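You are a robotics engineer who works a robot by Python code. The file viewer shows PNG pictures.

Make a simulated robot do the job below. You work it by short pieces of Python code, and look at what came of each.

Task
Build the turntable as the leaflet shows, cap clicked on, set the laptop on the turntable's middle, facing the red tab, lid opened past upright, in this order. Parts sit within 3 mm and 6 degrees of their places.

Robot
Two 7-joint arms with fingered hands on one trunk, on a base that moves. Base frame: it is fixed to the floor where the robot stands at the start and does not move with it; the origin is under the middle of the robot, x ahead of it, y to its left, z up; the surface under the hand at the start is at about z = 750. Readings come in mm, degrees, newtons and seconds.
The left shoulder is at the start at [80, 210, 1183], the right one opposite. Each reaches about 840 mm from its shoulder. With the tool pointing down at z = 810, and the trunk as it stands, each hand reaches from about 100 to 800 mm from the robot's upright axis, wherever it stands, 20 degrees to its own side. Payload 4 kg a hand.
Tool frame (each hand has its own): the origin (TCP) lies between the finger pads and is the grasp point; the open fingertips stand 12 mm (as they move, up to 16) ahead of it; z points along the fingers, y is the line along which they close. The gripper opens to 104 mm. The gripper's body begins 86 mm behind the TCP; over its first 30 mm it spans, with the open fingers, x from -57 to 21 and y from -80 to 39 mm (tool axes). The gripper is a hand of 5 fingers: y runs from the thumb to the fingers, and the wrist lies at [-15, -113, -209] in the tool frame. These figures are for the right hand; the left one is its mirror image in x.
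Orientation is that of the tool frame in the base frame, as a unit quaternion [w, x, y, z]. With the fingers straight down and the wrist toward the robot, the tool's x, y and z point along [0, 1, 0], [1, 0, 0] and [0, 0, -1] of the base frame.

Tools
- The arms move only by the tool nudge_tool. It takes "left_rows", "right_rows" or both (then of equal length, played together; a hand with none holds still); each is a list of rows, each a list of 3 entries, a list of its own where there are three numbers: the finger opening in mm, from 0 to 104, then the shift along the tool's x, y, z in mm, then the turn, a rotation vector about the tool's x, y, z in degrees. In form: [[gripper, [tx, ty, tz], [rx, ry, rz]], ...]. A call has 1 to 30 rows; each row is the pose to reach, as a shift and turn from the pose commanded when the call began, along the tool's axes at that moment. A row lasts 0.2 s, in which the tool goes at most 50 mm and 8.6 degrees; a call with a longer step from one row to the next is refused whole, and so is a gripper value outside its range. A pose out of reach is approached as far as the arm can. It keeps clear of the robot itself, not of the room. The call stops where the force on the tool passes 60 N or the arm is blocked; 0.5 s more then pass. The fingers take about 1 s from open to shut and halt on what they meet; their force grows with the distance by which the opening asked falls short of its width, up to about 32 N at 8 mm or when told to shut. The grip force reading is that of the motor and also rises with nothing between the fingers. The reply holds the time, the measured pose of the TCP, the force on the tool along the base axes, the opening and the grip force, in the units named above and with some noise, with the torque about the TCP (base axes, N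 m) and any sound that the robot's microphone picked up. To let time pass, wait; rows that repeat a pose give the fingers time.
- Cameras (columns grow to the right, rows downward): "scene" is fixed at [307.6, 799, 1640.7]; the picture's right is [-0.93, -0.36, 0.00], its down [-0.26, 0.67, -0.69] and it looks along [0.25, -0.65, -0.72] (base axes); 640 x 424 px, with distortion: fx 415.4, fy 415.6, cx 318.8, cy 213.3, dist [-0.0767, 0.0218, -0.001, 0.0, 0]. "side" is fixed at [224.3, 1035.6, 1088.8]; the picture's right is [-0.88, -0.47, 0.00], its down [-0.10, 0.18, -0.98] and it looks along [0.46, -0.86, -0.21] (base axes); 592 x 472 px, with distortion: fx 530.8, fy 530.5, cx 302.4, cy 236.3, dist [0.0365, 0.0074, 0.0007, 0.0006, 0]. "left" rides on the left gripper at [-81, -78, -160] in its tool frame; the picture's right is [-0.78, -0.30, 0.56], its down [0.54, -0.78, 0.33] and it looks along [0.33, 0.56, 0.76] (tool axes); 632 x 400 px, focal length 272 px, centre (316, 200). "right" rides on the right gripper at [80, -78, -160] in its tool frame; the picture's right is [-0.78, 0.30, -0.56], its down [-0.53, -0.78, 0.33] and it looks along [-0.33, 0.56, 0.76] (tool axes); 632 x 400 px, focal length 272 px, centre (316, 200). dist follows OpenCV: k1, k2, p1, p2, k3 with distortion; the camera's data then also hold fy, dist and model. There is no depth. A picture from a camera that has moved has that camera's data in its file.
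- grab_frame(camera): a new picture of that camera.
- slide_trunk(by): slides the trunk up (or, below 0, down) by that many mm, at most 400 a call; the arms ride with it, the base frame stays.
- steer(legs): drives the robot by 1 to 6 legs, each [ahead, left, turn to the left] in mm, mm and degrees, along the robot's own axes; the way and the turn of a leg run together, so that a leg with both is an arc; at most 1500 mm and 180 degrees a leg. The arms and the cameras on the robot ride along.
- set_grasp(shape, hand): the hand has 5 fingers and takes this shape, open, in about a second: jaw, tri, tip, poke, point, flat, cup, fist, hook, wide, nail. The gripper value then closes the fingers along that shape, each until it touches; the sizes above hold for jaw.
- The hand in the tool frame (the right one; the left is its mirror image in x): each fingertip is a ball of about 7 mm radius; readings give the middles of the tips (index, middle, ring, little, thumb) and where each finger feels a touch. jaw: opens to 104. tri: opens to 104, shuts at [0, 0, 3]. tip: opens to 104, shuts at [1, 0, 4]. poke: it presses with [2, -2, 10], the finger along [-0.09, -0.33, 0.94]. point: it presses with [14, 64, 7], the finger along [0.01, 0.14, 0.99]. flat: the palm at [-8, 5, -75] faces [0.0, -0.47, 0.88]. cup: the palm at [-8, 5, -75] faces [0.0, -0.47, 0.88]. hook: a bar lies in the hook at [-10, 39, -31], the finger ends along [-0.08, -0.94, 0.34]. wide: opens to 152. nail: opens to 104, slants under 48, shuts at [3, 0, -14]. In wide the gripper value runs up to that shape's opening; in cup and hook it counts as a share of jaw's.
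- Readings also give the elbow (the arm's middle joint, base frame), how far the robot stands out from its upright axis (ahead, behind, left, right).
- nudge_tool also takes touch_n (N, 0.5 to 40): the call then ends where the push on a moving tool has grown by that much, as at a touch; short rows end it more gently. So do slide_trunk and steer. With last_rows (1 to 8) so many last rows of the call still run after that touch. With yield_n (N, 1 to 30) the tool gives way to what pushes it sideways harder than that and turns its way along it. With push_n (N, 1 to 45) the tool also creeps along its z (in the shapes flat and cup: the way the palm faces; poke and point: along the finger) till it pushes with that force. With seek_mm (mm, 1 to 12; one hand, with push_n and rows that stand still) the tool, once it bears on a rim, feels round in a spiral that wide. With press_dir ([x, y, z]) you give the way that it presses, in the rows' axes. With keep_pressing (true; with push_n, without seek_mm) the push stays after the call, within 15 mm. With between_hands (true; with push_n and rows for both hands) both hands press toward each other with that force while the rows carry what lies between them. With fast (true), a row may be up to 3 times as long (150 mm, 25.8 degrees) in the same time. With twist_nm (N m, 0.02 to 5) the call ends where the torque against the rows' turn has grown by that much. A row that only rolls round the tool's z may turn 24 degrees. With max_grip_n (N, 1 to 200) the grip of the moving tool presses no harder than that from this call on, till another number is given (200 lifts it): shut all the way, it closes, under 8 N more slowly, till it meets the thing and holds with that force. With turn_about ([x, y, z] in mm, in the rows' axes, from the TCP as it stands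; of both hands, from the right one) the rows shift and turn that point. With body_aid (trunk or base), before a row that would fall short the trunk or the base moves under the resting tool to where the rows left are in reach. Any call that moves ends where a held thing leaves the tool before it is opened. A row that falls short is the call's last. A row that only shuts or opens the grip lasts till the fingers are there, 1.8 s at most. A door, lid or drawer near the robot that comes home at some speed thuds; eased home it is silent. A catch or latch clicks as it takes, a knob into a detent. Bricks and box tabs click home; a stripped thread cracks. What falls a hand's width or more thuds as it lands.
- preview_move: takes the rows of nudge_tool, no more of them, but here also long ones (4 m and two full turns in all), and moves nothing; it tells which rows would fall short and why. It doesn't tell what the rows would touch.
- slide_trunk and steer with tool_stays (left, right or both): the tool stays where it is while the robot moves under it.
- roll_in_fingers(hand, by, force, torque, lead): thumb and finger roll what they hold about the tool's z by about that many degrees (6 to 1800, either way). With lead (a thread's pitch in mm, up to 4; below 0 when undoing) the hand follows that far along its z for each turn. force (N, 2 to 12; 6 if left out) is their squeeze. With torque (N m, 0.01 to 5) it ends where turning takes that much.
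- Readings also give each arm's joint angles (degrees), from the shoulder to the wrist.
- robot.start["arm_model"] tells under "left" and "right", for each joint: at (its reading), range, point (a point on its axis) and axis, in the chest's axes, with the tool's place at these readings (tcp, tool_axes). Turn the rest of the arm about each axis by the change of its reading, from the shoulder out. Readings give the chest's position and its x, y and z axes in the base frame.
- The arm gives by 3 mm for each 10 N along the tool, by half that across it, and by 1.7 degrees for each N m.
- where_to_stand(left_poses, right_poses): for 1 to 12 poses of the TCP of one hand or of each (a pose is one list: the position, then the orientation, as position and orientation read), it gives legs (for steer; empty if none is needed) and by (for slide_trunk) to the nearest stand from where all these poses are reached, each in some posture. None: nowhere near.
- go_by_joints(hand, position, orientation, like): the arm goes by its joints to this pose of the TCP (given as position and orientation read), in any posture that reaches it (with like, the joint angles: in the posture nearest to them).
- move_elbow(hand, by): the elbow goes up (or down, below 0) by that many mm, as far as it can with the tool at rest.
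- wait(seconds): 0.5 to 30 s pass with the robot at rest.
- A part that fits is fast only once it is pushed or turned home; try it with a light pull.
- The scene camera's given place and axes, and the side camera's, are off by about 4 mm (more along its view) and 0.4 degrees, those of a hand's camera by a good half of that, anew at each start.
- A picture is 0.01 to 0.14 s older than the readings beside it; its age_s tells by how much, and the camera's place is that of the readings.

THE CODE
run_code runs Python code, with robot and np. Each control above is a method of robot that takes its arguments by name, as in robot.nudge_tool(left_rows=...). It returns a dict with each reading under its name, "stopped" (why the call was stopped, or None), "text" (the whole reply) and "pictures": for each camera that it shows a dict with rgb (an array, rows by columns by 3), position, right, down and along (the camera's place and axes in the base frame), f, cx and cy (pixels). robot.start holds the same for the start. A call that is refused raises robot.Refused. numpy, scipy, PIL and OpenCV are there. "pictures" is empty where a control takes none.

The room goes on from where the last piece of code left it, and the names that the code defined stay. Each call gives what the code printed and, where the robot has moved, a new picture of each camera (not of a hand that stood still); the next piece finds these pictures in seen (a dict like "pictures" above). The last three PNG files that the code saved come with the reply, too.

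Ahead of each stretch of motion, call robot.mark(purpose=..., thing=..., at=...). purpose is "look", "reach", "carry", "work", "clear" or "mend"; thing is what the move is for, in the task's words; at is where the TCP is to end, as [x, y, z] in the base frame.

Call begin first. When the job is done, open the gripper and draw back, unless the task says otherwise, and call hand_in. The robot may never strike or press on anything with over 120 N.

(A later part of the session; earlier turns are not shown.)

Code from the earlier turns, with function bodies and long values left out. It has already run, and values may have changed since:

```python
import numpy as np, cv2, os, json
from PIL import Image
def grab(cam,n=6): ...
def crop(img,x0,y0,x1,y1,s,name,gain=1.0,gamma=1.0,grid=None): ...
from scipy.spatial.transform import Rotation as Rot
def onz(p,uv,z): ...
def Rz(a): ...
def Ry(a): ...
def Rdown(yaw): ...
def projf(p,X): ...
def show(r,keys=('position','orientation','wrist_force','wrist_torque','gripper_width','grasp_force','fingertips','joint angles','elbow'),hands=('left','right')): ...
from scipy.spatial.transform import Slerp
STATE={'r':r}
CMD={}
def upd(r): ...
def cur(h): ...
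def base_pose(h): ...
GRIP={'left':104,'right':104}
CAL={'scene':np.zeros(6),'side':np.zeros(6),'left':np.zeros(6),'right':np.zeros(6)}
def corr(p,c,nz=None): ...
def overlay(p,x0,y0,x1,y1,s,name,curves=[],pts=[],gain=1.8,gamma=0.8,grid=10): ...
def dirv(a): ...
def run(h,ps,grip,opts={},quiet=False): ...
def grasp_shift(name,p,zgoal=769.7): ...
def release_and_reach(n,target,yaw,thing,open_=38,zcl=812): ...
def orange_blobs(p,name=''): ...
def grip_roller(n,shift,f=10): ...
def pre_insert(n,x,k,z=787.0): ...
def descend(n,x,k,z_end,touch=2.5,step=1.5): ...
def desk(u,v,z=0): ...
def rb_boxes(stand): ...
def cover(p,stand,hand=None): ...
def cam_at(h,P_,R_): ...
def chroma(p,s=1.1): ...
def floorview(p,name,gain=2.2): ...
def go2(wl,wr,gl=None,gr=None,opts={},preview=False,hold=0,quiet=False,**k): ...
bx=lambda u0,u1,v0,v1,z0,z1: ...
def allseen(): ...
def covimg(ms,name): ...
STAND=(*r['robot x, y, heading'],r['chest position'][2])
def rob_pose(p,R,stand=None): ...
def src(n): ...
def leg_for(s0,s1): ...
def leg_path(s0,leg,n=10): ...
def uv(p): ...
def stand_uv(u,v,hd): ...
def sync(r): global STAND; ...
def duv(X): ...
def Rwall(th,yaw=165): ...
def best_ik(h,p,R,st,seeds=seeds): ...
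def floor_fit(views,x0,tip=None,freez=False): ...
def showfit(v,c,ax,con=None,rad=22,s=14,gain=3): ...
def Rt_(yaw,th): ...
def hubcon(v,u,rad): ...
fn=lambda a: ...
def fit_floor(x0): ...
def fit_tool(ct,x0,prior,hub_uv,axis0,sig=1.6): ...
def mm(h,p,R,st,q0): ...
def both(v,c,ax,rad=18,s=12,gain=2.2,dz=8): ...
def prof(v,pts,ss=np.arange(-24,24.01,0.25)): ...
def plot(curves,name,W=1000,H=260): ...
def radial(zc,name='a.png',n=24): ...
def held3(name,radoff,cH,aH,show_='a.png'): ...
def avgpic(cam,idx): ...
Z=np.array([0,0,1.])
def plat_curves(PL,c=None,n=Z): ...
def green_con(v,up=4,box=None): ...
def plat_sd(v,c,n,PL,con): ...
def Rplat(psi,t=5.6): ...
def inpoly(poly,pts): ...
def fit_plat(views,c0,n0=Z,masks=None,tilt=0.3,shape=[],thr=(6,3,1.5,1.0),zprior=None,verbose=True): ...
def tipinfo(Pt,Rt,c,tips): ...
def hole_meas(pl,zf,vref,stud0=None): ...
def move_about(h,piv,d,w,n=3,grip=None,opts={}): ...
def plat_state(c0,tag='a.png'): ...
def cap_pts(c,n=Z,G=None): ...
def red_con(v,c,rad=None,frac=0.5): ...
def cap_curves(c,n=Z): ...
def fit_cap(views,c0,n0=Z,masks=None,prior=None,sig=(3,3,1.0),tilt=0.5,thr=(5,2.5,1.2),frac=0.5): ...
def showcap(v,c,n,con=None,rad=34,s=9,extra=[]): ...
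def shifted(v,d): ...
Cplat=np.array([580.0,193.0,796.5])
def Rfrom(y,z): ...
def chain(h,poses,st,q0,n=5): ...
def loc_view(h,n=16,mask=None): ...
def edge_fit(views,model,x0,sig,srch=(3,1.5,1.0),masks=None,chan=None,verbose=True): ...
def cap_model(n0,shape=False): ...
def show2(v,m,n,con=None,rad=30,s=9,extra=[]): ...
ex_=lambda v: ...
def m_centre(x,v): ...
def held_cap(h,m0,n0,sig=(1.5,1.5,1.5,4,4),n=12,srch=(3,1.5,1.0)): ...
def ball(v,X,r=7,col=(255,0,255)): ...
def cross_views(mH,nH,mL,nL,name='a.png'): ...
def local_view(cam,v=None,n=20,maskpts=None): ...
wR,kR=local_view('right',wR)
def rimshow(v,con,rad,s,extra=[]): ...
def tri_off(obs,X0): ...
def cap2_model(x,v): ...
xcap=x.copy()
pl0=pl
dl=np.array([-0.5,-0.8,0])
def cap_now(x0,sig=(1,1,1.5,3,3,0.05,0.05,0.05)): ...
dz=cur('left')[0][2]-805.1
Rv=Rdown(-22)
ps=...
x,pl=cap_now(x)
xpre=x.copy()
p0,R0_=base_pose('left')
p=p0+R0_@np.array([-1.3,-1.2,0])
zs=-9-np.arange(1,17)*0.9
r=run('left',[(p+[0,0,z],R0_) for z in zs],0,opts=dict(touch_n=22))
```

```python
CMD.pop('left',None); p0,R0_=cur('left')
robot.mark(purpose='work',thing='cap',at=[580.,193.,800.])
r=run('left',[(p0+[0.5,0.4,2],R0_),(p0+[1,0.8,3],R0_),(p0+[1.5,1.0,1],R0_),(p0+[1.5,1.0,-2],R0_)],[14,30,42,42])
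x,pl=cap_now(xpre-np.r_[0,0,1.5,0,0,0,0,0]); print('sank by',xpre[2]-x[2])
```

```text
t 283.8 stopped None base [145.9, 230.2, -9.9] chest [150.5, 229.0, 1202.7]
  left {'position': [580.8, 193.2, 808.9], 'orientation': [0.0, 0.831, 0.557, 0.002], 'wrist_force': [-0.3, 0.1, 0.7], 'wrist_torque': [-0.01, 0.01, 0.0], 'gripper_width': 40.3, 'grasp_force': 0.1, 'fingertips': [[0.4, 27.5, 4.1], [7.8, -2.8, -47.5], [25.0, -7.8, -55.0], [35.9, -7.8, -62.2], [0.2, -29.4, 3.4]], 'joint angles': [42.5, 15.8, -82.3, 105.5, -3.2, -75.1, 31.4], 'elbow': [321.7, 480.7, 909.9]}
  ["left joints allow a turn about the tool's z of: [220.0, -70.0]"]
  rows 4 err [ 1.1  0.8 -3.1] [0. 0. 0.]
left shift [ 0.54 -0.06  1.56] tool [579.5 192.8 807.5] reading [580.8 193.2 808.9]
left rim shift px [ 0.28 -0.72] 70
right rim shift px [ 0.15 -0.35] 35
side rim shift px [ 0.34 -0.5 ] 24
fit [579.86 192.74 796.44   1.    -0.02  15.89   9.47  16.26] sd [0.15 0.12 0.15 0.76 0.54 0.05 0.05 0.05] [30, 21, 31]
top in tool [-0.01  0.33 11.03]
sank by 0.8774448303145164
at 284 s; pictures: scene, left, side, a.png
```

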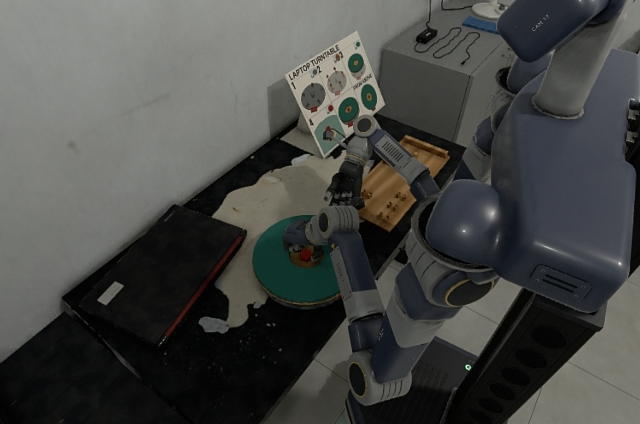

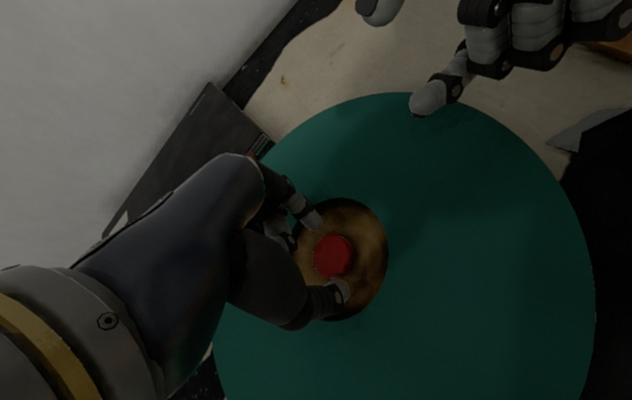

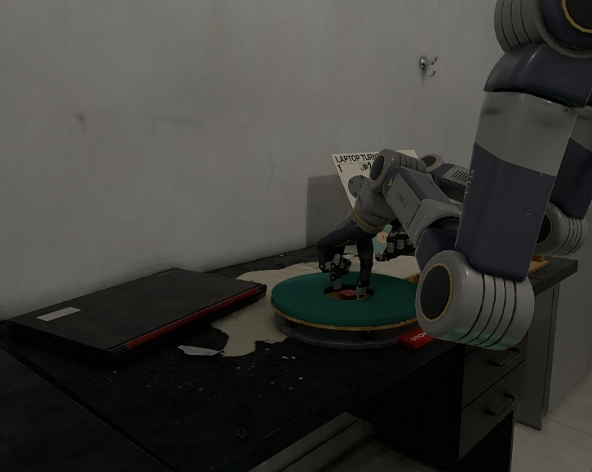

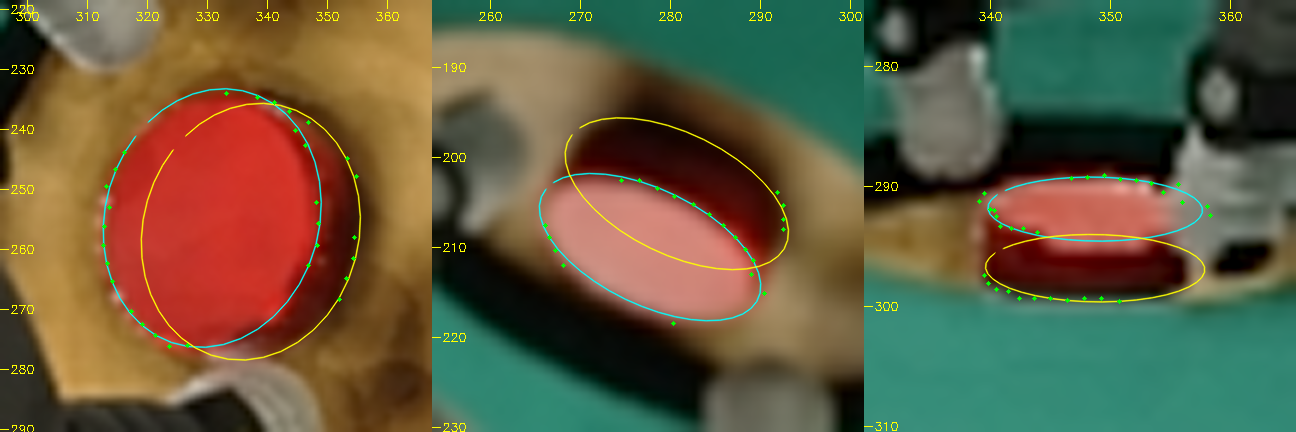

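```python
xclick=x.copy()
p0,R0_=base_pose('left'); zs=[-1.5,-3,-4.2,-5.2,-6.0,-6.8,-7.6,-8.4,-9.2,-10]
r=run('left',[(p0+R0_@np.array([0,0.2,0])+[0,0,z],R0_) for z in zs],39,opts=dict(touch_n=2.5))
p0,R0_=cur('left'); CMD['left']=(p0,R0_)
r=run('left',[(p0+[0,0,0.3],R0_)]*2,[35,18],opts=dict(max_grip_n=9))
r=run('left',[(p0+[0,0,z],R0_) for z in (0.9,1.5,2.0,2.0,2.0)],18); print('mean',r.get('left_mean force'))
x,pl=cap_now(xclick); print('rose by',x[2]-xclick[2])
```

```text
t 286.4 stopped stopped in row 10 (left hand): the force on the tool changed by as much as was asked; the commanded pose now lies on the row's line, as far along as the tool got base [146.0, 230.2, -9.9] chest [150.4, 229.0, 1202.7]
  left {'position': [580.7, 192.9, 800.9], 'orientation': [0.001, 0.831, 0.557, 0.003], 'wrist_force': [-0.6, -0.1, 0.4], 'wrist_torque': [0.01, 0.01, 0.0], 'gripper_width': 39.1, 'grasp_force': 0.1, 'fingertips': [[0.6, 25.9, 4.5], [7.6, -3.2, -47.9], [25.0, -7.8, -55.0], [35.9, -7.8, -62.2], [0.0, -28.0, 3.2]], 'joint angles': [43.8, 14.7, -83.1, 104.3, -4.0, -73.3, 30.8], 'elbow': [315.8, 480.4, 908.9]}
  ["left joints allow a turn about the tool's z of: [220.0, -70.0]", "stopped in row 10 (left hand): the force on the tool changed by as much as was asked; the commanded pose now lies on the row's line, as far along as the tool got"]
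  left_touch: [[-3.7, 29.9, 12.0], -, -, -, [-3.7, -31.5, 12.5]]
  rows 10 err [ 0.8  0.6 -1.1] [-0.03 -0.16 -0.  ]
t 288.0 stopped None base [146.0, 230.2, -9.9] chest [150.4, 229.1, 1202.7]
  left {'position': [582.5, 193.6, 800.7], 'orientation': [0.0, 0.831, 0.557, 0.002], 'wrist_force': [-1.7, -0.8, -0.1], 'wrist_torque': [0.02, -0.02, -0.04], 'gripper_width': 29.9, 'grasp_force': 8.4, 'fingertips': [[0.5, 18.2, 3.2], [7.8, -4.9, -54.7], [24.0, -7.0, -62.6], [36.0, -6.6, -67.8], [0.0, -23.0, 3.2]], 'joint angles': [43.1, 15.0, -82.7, 104.2, -3.7, -73.5, 31.1], 'elbow': [316.0, 481.0, 911.3]}
  ["left joints allow a turn about the tool's z of: [220.0, -70.0]"]
  left_touch: [[0.5, 14.2, 3.4], -, -, -, [-0.5, -18.2, 3.2]]
  rows 2 err [ 1.8  0.7 -0.5] [0.03 0.16 0.  ]
t 289.8 stopped None base [146.0, 230.2, -9.9] chest [150.9, 228.9, 1202.6]
  left {'position': [582.2, 193.2, 804.1], 'orientation': [0.0, 0.831, 0.557, 0.002], 'wrist_force': [0.1, -0.2, -1.6], 'wrist_torque': [0.01, -0.01, -0.04], 'gripper_width': 30.2, 'grasp_force': 9.4, 'fingertips': [[0.5, 18.2, 3.2], [7.7, -2.7, -57.5], [25.1, -4.7, -64.9], [36.9, -4.6, -71.1], [-0.3, -22.0, 1.5]], 'joint angles': [43.3, 14.9, -82.7, 104.6, -3.8, -73.8, 30.9], 'elbow': [316.0, 481.0, 911.3]}
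  ["left joints allow a turn about the tool's z of: [220.0, -70.0]"]
  left_touch: [[-0.6, 15.0, 4.2], -, -, -, [-1.2, -16.8, 3.9]]
  rows 5 err [1.5 0.3 1.2] [0.03 0.16 0.  ]
mean [0.27, -0.21, -1.11]
left shift [ 1.81  0.47 -0.33] tool [580.1 192.6 801.2] reading [582.2 193.2 804.1]
left rim shift px [ 0.16 -0.63] 71
right rim shift px [-0.1  -0.01] 32
side rim shift px [ 0.38 -0.55] 24
fit [579.53 192.67 796.5    3.31  -0.47  15.87   9.48  16.27] sd [0.14 0.11 0.14 0.69 0.5  0.05 0.05 0.05] [30, 25, 31]
top in tool [-0.18 -0.61  4.75]
rose by 0.05768130142610062
at 290 s; pictures: scene, left, side, a.png
```

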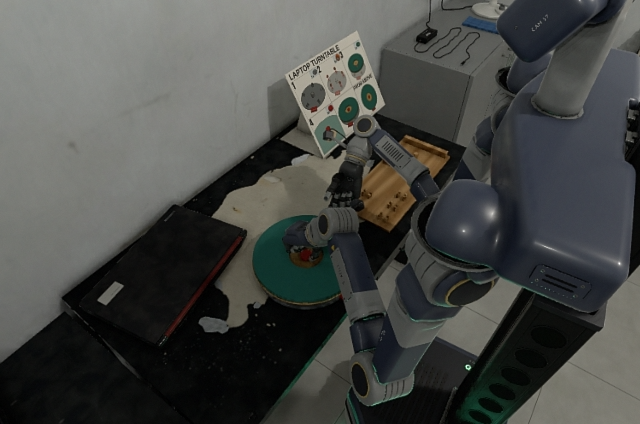

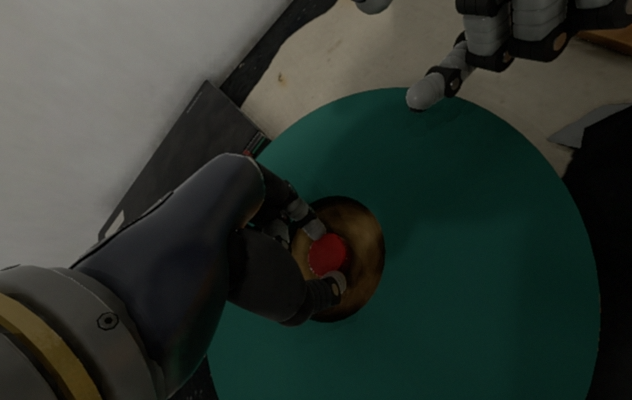

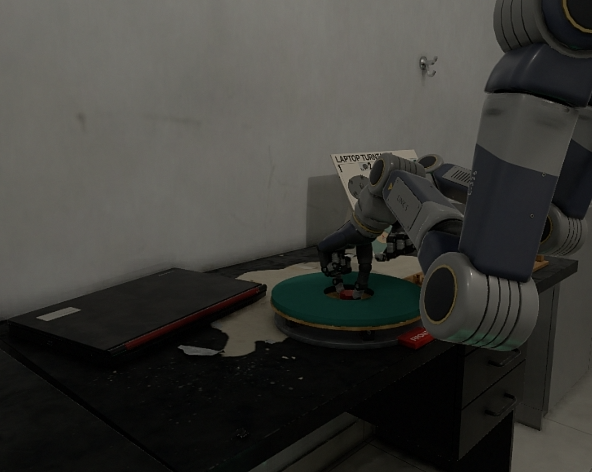

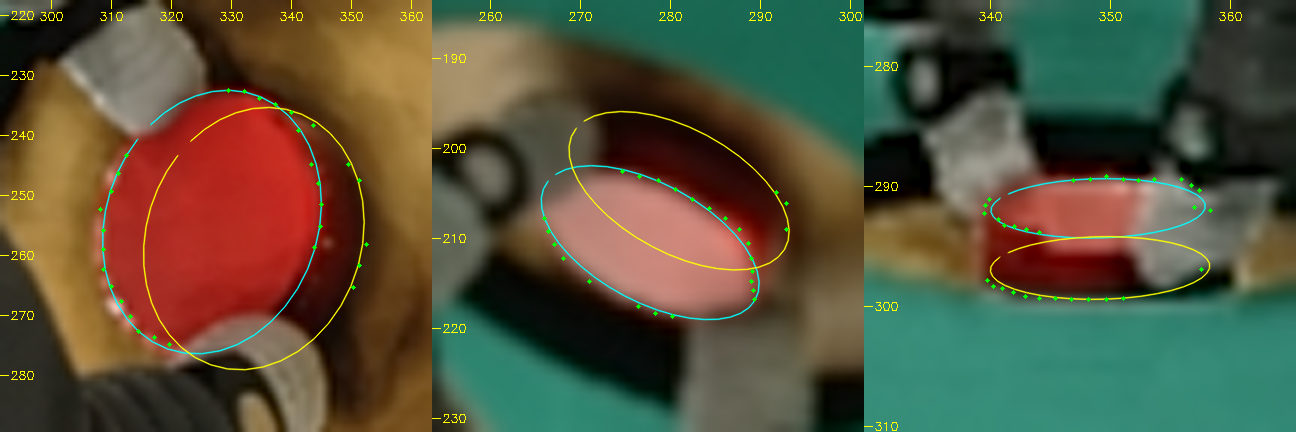

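```python
LAP=dict(c=np.array([914.,340.5]),yaw=-2.8,L=382.,W=253.,zt=774.,zd=747.5)
TIPM={'right':np.array([-11,59,2.5]),'left':np.array([11,59,2.5])}
def RB(h,yaw,pitch=45,lean=5):
    f=dirv(yaw); l=dirv(yaw+90); out=-l if h=='right' else l; p=np.radians(pitch)
    R=Rfrom(out*np.cos(p)-Z*np.sin(p),-out*np.sin(p)-Z*np.cos(p))
    return R@Ry(lean if h=='right' else -lean)
def lap_pose(h,c,yaw,ztip,gap=0.,pitch=45):
    R=RB(h,yaw,pitch); out=dirv(yaw+(-90 if h=='right' else 90))
    return np.r_[c[:2],ztip]+out*(LAP['L']/2+7+gap)-R@TIPM[h],R
for h in('right','left'):
    p,R=lap_pose(h,LAP['c'],LAP['yaw'],756); sx=1 if h=='right' else -1
    print(h,p.round(0),[(p+R@(np.array(t)*[sx,1,1])).round(1).tolist() for t in ([6,59,3],[-11,59,4],[-28,60,0],[-43,57,-19],[0,-60,2])],'cam',duv(cam_at(h,p,R)['position']))
S3=(350,335,-3,1200); S4=(115,262,-9,1200); sync(STATE['r'])
for h in('right','left'):
    q=np.array(STATE['r'][h+'_joint angles']); p0,R0_=cur(h)
    c2=np.array(STAND[:2])+dirv(STAND[2])[:2]*520
    q=chain(h,[(p0+[0,0,40],R0_),lap_pose(h,c2,STAND[2],835,25)],STAND,q,n=8)
    q=chain(h,[lap_pose(h,LAP['c'],LAP['yaw'],756)],S3,q)
    q=chain(h,[lap_pose(h,Cplat,-9,820)],S4,q)
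# wall
vc=corr(grab('scene',8),CAL['scene'])
for q in [(62,297),(100,268),(140,238),(185,204)]: print(duv(onz(vc,q,747.5)),end=' ')
```

```text
right [917. 181. 800.] [[921.3, 141.2, 756.7], [904.5, 143.8, 754.9], [887.1, 142.2, 756.0], [870.0, 132.6, 770.6], [919.3, 225.2, 841.2]] cam [917. 365. 973.]
left [932. 499. 800.] [[940.7, 538.1, 756.7], [923.8, 537.2, 754.9], [906.6, 540.5, 756.0], [890.5, 551.7, 770.6], [930.5, 454.7, 841.2]] cam [824. 798. 973.]
STAND (146.0, 230.2, -9.9, 1202.6) uv [ 81. 260.] stopped None
   right [  14.   21.   -3.   88.   58. -111.   97.] e 0.0 marg 4.0 elbow [265. -27. 915.] wrist [ 526. -124. 1029.]
   right [ 46.  64. -79.  80.  67. -88. 124.] e 0.0 marg 27.0 elbow [ 320. -222. 1068.] wrist [ 593. -102. 1106.]
   right [ 29.  58. -76.  61.  61. -78. 122.] e 0.0 marg 37.0 elbow [ 619.  -30. 1039.] wrist [ 881.  117. 1027.]
   right [ 50.  60. -84.  92.  64. -88. 132.] e 0.0 marg 27.0 elbow [ 274. -189. 1049.] wrist [ 523.  -26. 1091.]
   left [ 32.  20. -71. 108.   0. -82.  31.] e 0.0 marg 33.0 elbow [339. 477. 918.] wrist [ 482.  250. 1053.]
   left [ 40.  52. -60.  80.  51. -99. 117.] e 0.0 marg 16.0 elbow [ 447.  555. 1009.] wrist [ 679.  391. 1106.]
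   left [ 36.  53. -65.  61.  53. -84. 110.] e 0.0 marg 31.0 elbow [ 626.  683. 1013.] wrist [ 903.  566. 1027.]
   left [ 51.  56. -80.  92.  60. -92. 129.] e 0.0 marg 23.0 elbow [ 395.  636. 1029.] wrist [ 593.  419. 1091.]
[954. 789. 748.] [954. 674. 748.] [952. 541. 747.] [952. 371. 748.]
at 290 s; pictures: none, as the robot has not moved
```

```python
c2=np.array(STAND[:2])+dirv(STAND[2])[:2]*515
pl_,Rl_=lap_pose('left',c2,STAND[2],835,25); pr_,Rr_=lap_pose('right',c2,STAND[2],835,25)
p0,R0_=cur('left'); CMD['left']=(p0,R0_)
robot.mark(purpose='clear',thing='cap',at=[float(p0[0]),float(p0[1]),float(p0[2]+30)])
r=run('left',[(p0+[0,0,z],R0_) for z in (0,0.5,4,14,30)],[36,42,44,44,44],opts=dict(max_grip_n=200),quiet=True)
p0,R0_=base_pose('left'); sl=Slerp([0,1],Rot.from_matrix([R0_,Rl_]))
wl=[(p0+(pl_-p0)*[0.3,0.3,0.8],sl(0.25).as_matrix()),(pl_,Rl_)]; q0_,Q0=base_pose('right'); sr=Slerp([0,1],Rot.from_matrix([Q0,Rr_]))
wr=[(q0_+(pr_-q0_)*0.4+[0,0,12],sr(0.4).as_matrix()),(pr_,Rr_)]
go2(wl,wr,gl=100,gr=100,preview=True,dang=8.3)
```

```text
16 every row is in reach
left fingertips at the last pose, as now bent (base frame): [[699.0, 339.0, 855.0], [687.0, 353.0, 914.0], [671.0, 358.0, 921.0], [661.0, 363.0, 926.0], [692.0, 299.0, 898.0]]
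right fingertips at the last pose, as now bent (base frame): [[629.0, -59.0, 855.0], [614.0, -68.0, 914.0], [596.0, -68.0, 922.0], [584.0, -69.0, 926.0], [636.0, -18.0, 898.0]]
at 293 s; pictures: scene, left, side
```

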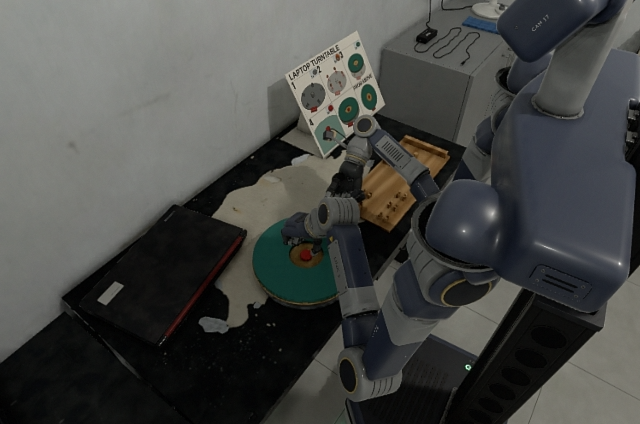

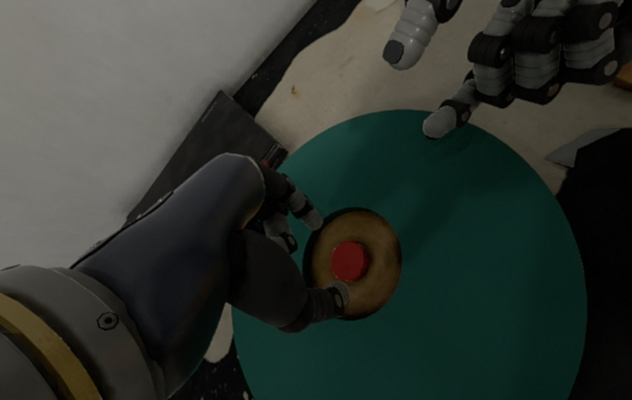

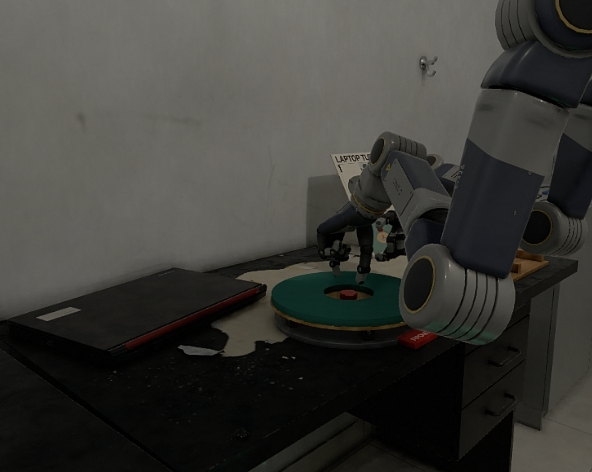

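```python
robot.mark(purpose='reach',thing='laptop',at=[float(v) for v in lap_pose('right',LAP['c'],LAP['yaw'],756)[0]])
r=go2(wl,wr,gl=100,gr=100,dang=8.3,opts=dict(max_grip_n=200))
assert not r['stopped']
for h in('left','right'): upd(robot.set_grasp(shape='jaw',hand=h)); GRIP[h]=104
sync(STATE['r']); L=leg_for(STAND[:3],S3[:3]); print(L)
for s in leg_path(STAND[:3],L,4):
    T=lambda p:np.array([s[0],s[1],0])+Rz(s[2]-STAND[2])@(np.array(p)-[STAND[0],STAND[1],0])
    print(duv(T(cam_at('right',*cur('right'))['position'])),duv(T(cur('left')[0])))
r=sync(robot.steer(legs=[L])); show(r)
```

```text
t 296.3 stopped None base [146.0, 230.2, -9.9] chest [152.5, 228.9, 1203.6]
  left {'position': [696.4, 320.3, 877.3], 'orientation': [0.009, 0.06, 0.921, -0.384], 'wrist_force': [0.3, 0.4, 1.1], 'wrist_torque': [0.02, 0.01, 0.02], 'gripper_width': 95.9, 'grasp_force': 0.0, 'fingertips': [[0.2, 57.4, 3.1], [8.5, -4.0, -47.2], [25.6, -7.1, -55.0], [35.6, -9.1, -61.8], [0.5, -56.9, 2.5]], 'joint angles': [23.8, 37.4, -27.0, 83.9, 25.8, -111.7, 103.3], 'elbow': [422.5, 471.2, 952.1]}
  right {'position': [633.4, -39.8, 877.6], 'orientation': [-0.376, 0.919, -0.097, 0.073], 'wrist_force': [0.3, 0.5, 0.2], 'wrist_torque': [0.0, 0.02, 0.01], 'gripper_width': 100.8, 'grasp_force': 0.0, 'fingertips': [[0.5, 57.0, 3.4], [-9.0, -4.7, -47.5], [-24.6, -6.9, -56.3], [-37.7, -8.3, -62.3], [0.8, -58.4, 2.0]], 'joint angles': [12.2, 35.4, -9.9, 83.7, 15.1, -114.3, 96.2], 'elbow': [338.8, -54.3, 946.7]}
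  ["left joints allow a turn about the tool's z of: [240.0, -90.0]", "right joints allow a turn about the tool's z of: [90.0, -240.0]"]
   left rows 16 err [ 0.9 -0.5 -1.9] [ 0.02 -0.06  0.4 ]
   right rows 16 err [ 1.1  1.4 -1.6] [-0.18  0.07 -0.07]
STAND (146.0, 230.2, -9.9, 1203.6) uv [ 81. 260.] stopped None
[191.05133778053343, 127.13002028317919, 6.9]
[ 743.  124. 1051.] [627. 541. 878.]
[ 791.  181. 1051.] [662. 594. 877.]
[ 837.  239. 1051.] [696. 648. 877.]
[ 882.  298. 1051.] [728. 703. 878.]
STAND (352.1, 330.7, -3.8, 1202.1) uv [255. 411.] stopped None
t 300.6 stopped None base [352.1, 330.7, -3.8] chest [353.9, 331.4, 1202.1]
  left {'position': [885.1, 482.5, 879.1], 'orientation': [0.028, 0.013, 0.923, -0.383], 'wrist_force': [0.0, -0.2, -0.1], 'wrist_torque': [0.01, 0.03, 0.03], 'gripper_width': 98.7, 'grasp_force': 0.1, 'fingertips': [[-6.4, 58.9, 2.1], [11.2, 58.9, 3.7], [27.1, 60.0, -0.2], [43.7, 56.5, -18.7], [0.2, -59.1, 2.1]], 'joint angles': [23.7, 37.4, -27.0, 83.9, 25.9, -111.8, 103.2], 'elbow': [599.6, 601.1, 954.2]}
  right {'position': [861.9, 115.6, 879.2], 'orientation': [-0.38, 0.922, -0.047, 0.054], 'wrist_force': [0.0, -0.1, 0.5], 'wrist_torque': [0.01, -0.02, -0.03], 'gripper_width': 97.5, 'grasp_force': 0.0, 'fingertips': [[5.7, 58.9, 3.5], [-10.7, 59.7, 4.1], [-27.5, 60.3, 0.2], [-43.3, 57.2, -18.9], [0.3, -59.2, 1.6]], 'joint angles': [12.3, 35.3, -9.8, 83.9, 15.1, -114.2, 96.1], 'elbow': [568.7, 70.1, 945.6]}
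at 301 s; pictures: scene, right, left, side
```

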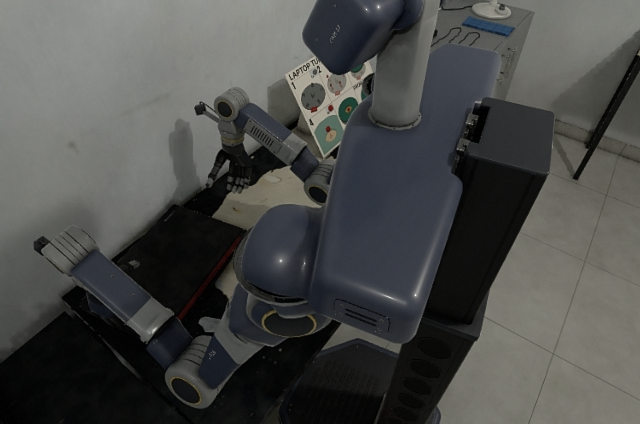

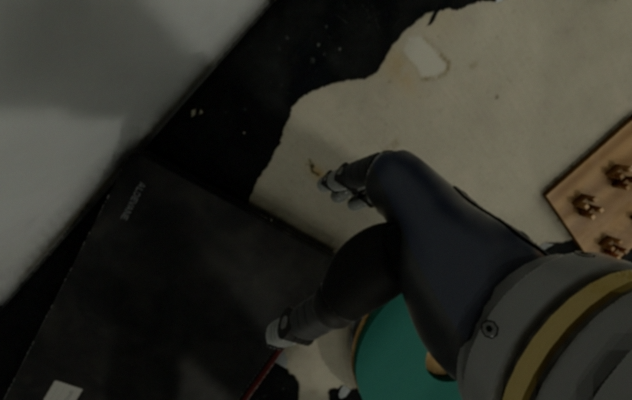

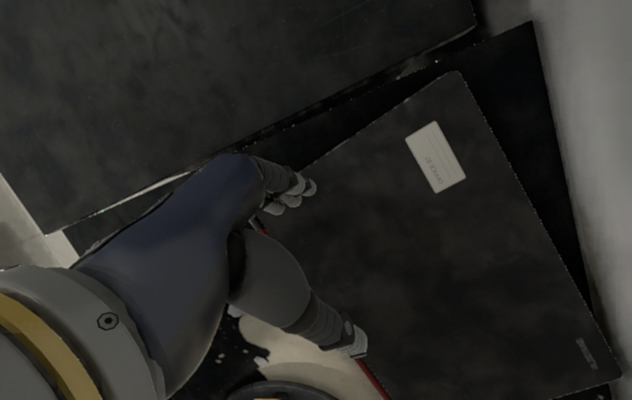

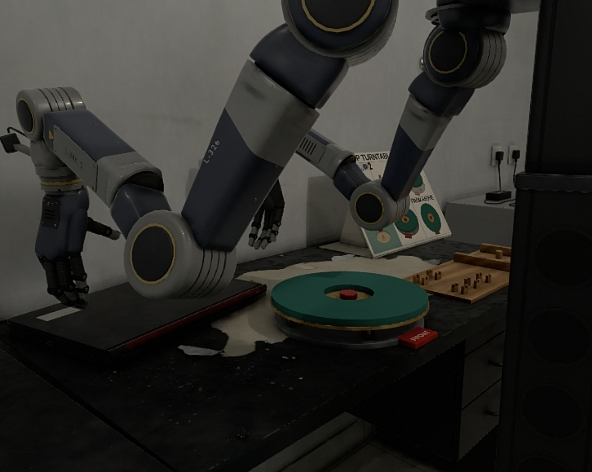

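```python
PS={c:grab(c,10) for c in ['scene','side','left','right']}
VS={c:corr(PS[c],CAL[c]) for c in PS}
def lap_curves(c,yaw,L,W,zt,z2=None):
    a=dirv(yaw); b=dirv(yaw+90); C=np.array([c[0],c[1],zt])
    K=[C+a*W/2-b*L/2,C+a*W/2+b*L/2,C-a*W/2+b*L/2,C-a*W/2-b*L/2]
    return [np.array([K[i]+(K[(i+1)%4]-K[i])*t for t in np.linspace(0,1,30)]) for i in range(4)]
cu=lap_curves(LAP['c'],LAP['yaw'],LAP['L'],LAP['W'],LAP['zt'])
def vis(v,cs):
    out=[]
    for c in cs:
        d=(c-v['position'])@np.array(v['along']); k=d>40
        if k.sum()>1: out.append(c[k])
    return out
overlay(VS['left'],0,0,632,400,2,'l.png',curves=vis(VS['left'],cu),gain=1.6,grid=50)
overlay(VS['right'],0,0,632,400,2,'r.png',curves=vis(VS['right'],cu),gain=1.6,grid=50)
a=overlay(VS['scene'],0,0,640,424,2,None,curves=cu,gain=1.2,grid=50)
b=overlay(VS['side'],0,0,592,472,2,None,curves=cu,gain=1.2,grid=50)
Image.fromarray(np.vstack([a,np.pad(b,((0,0),(0,96),(0,0)))])).save('s.png')
```

```text
at 306 s; pictures: l.png, r.png, s.png
```

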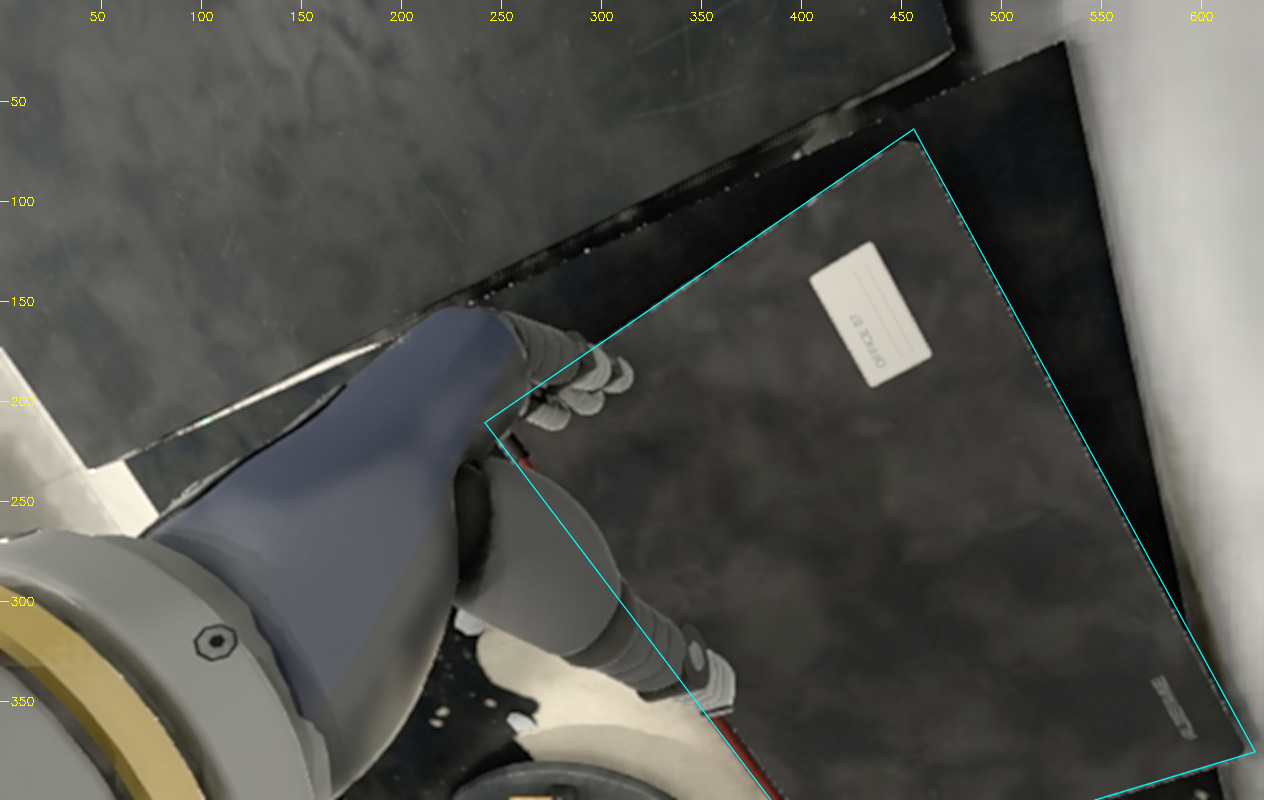

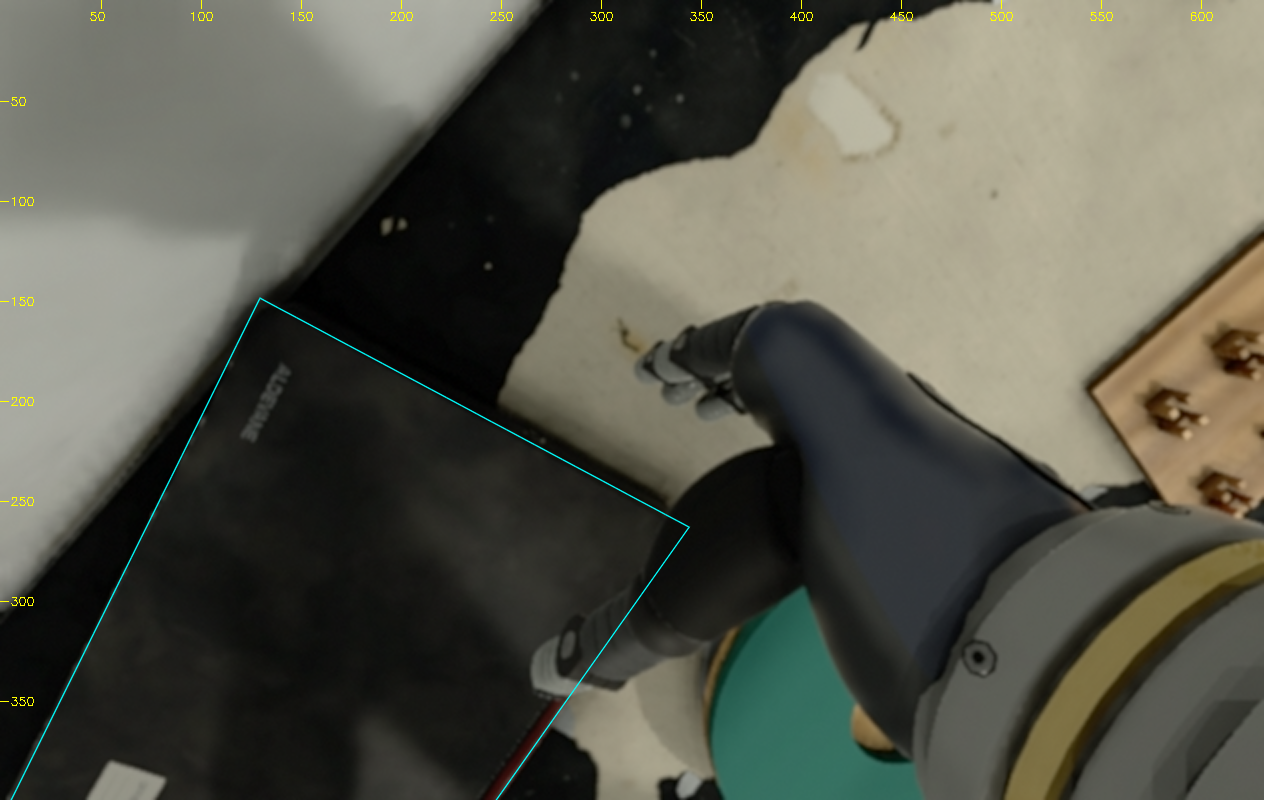

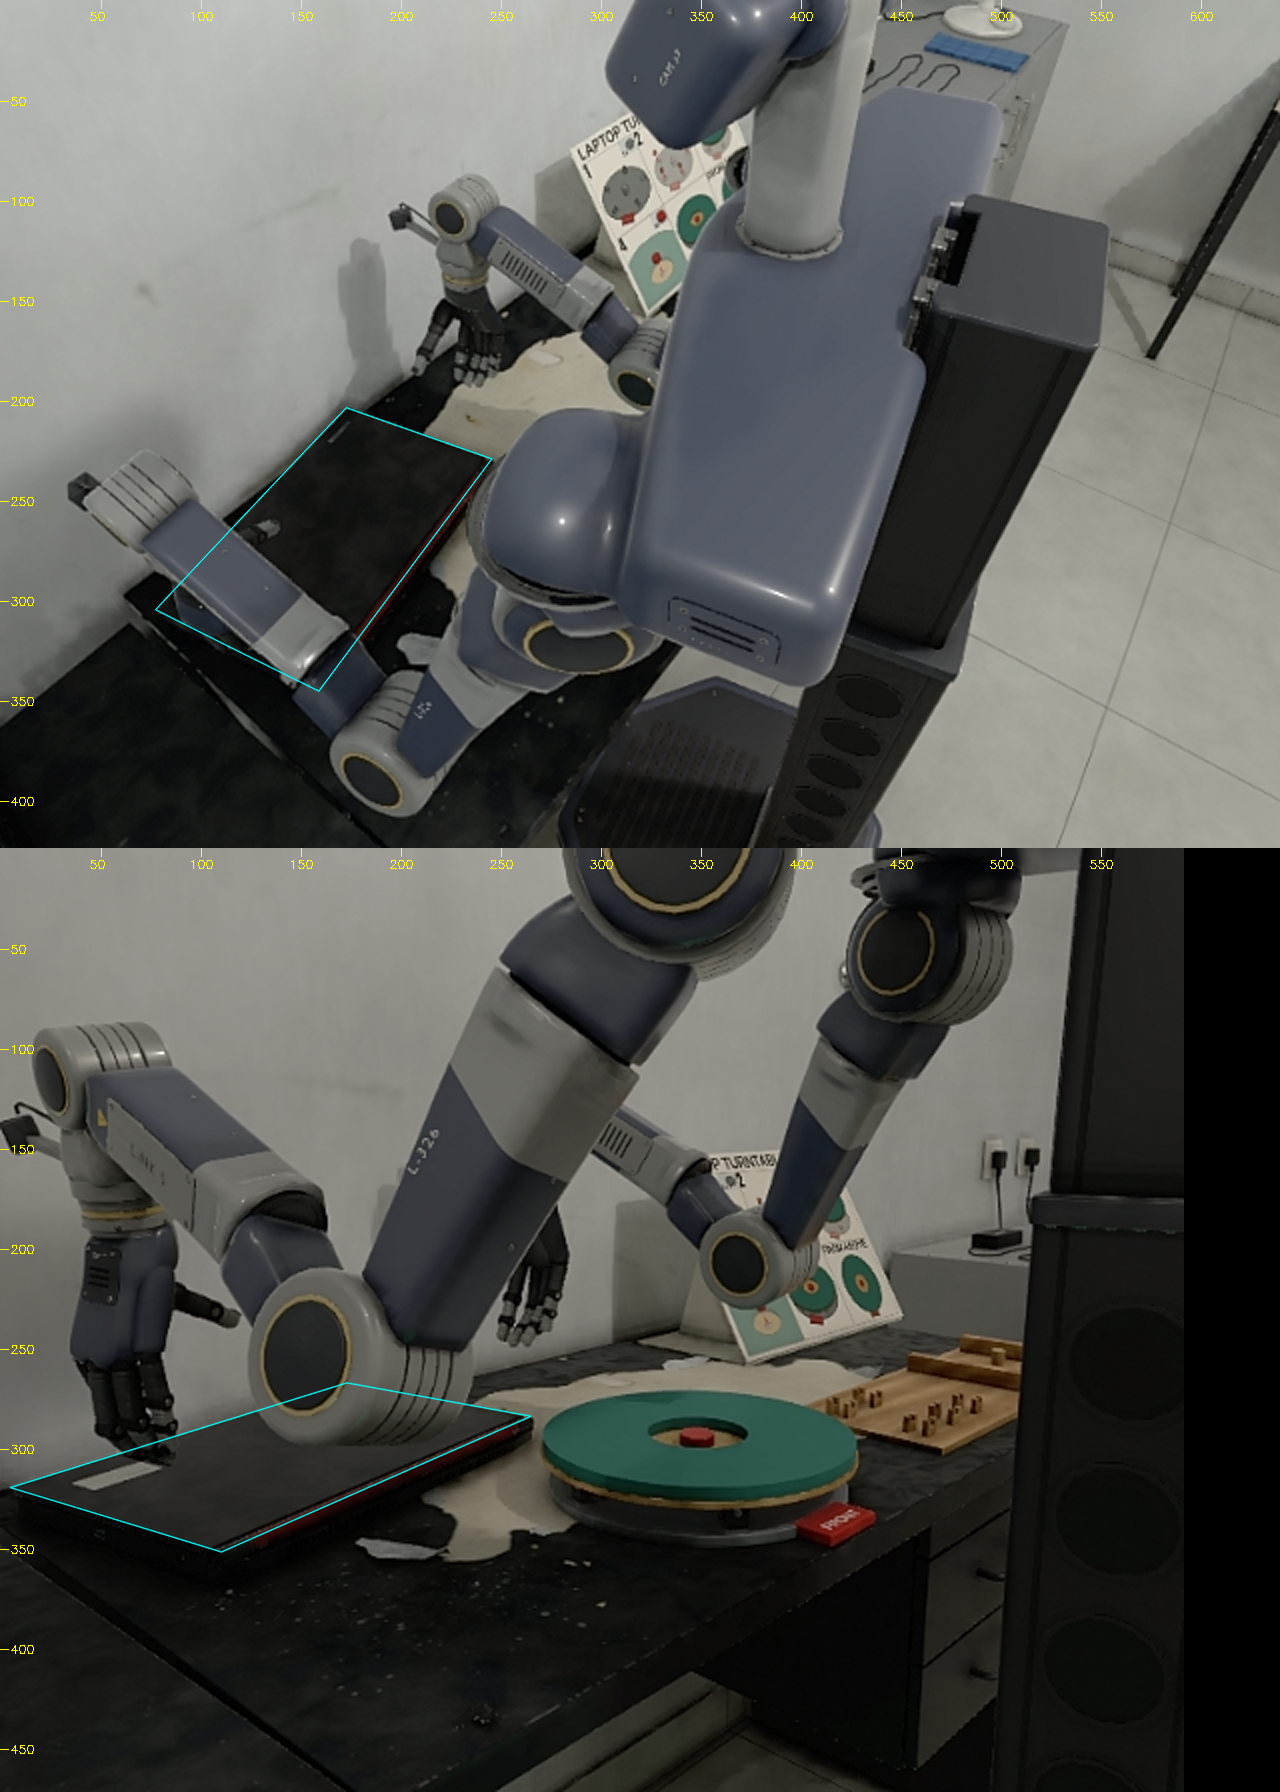

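```python
crop(VS['left']['rgb'],220,10,632,400,3,'l.png',gain=3.0,gamma=0.8,grid=20)
crop(VS['right']['rgb'],0,120,380,400,3,'r.png',gain=3.5,gamma=0.8,grid=20)
crop(VS['side']['rgb'],0,250,300,472,4,'s.png',gain=5,gamma=0.8,grid=20)
```

```text
at 306 s; pictures: l.png, r.png, s.png
```

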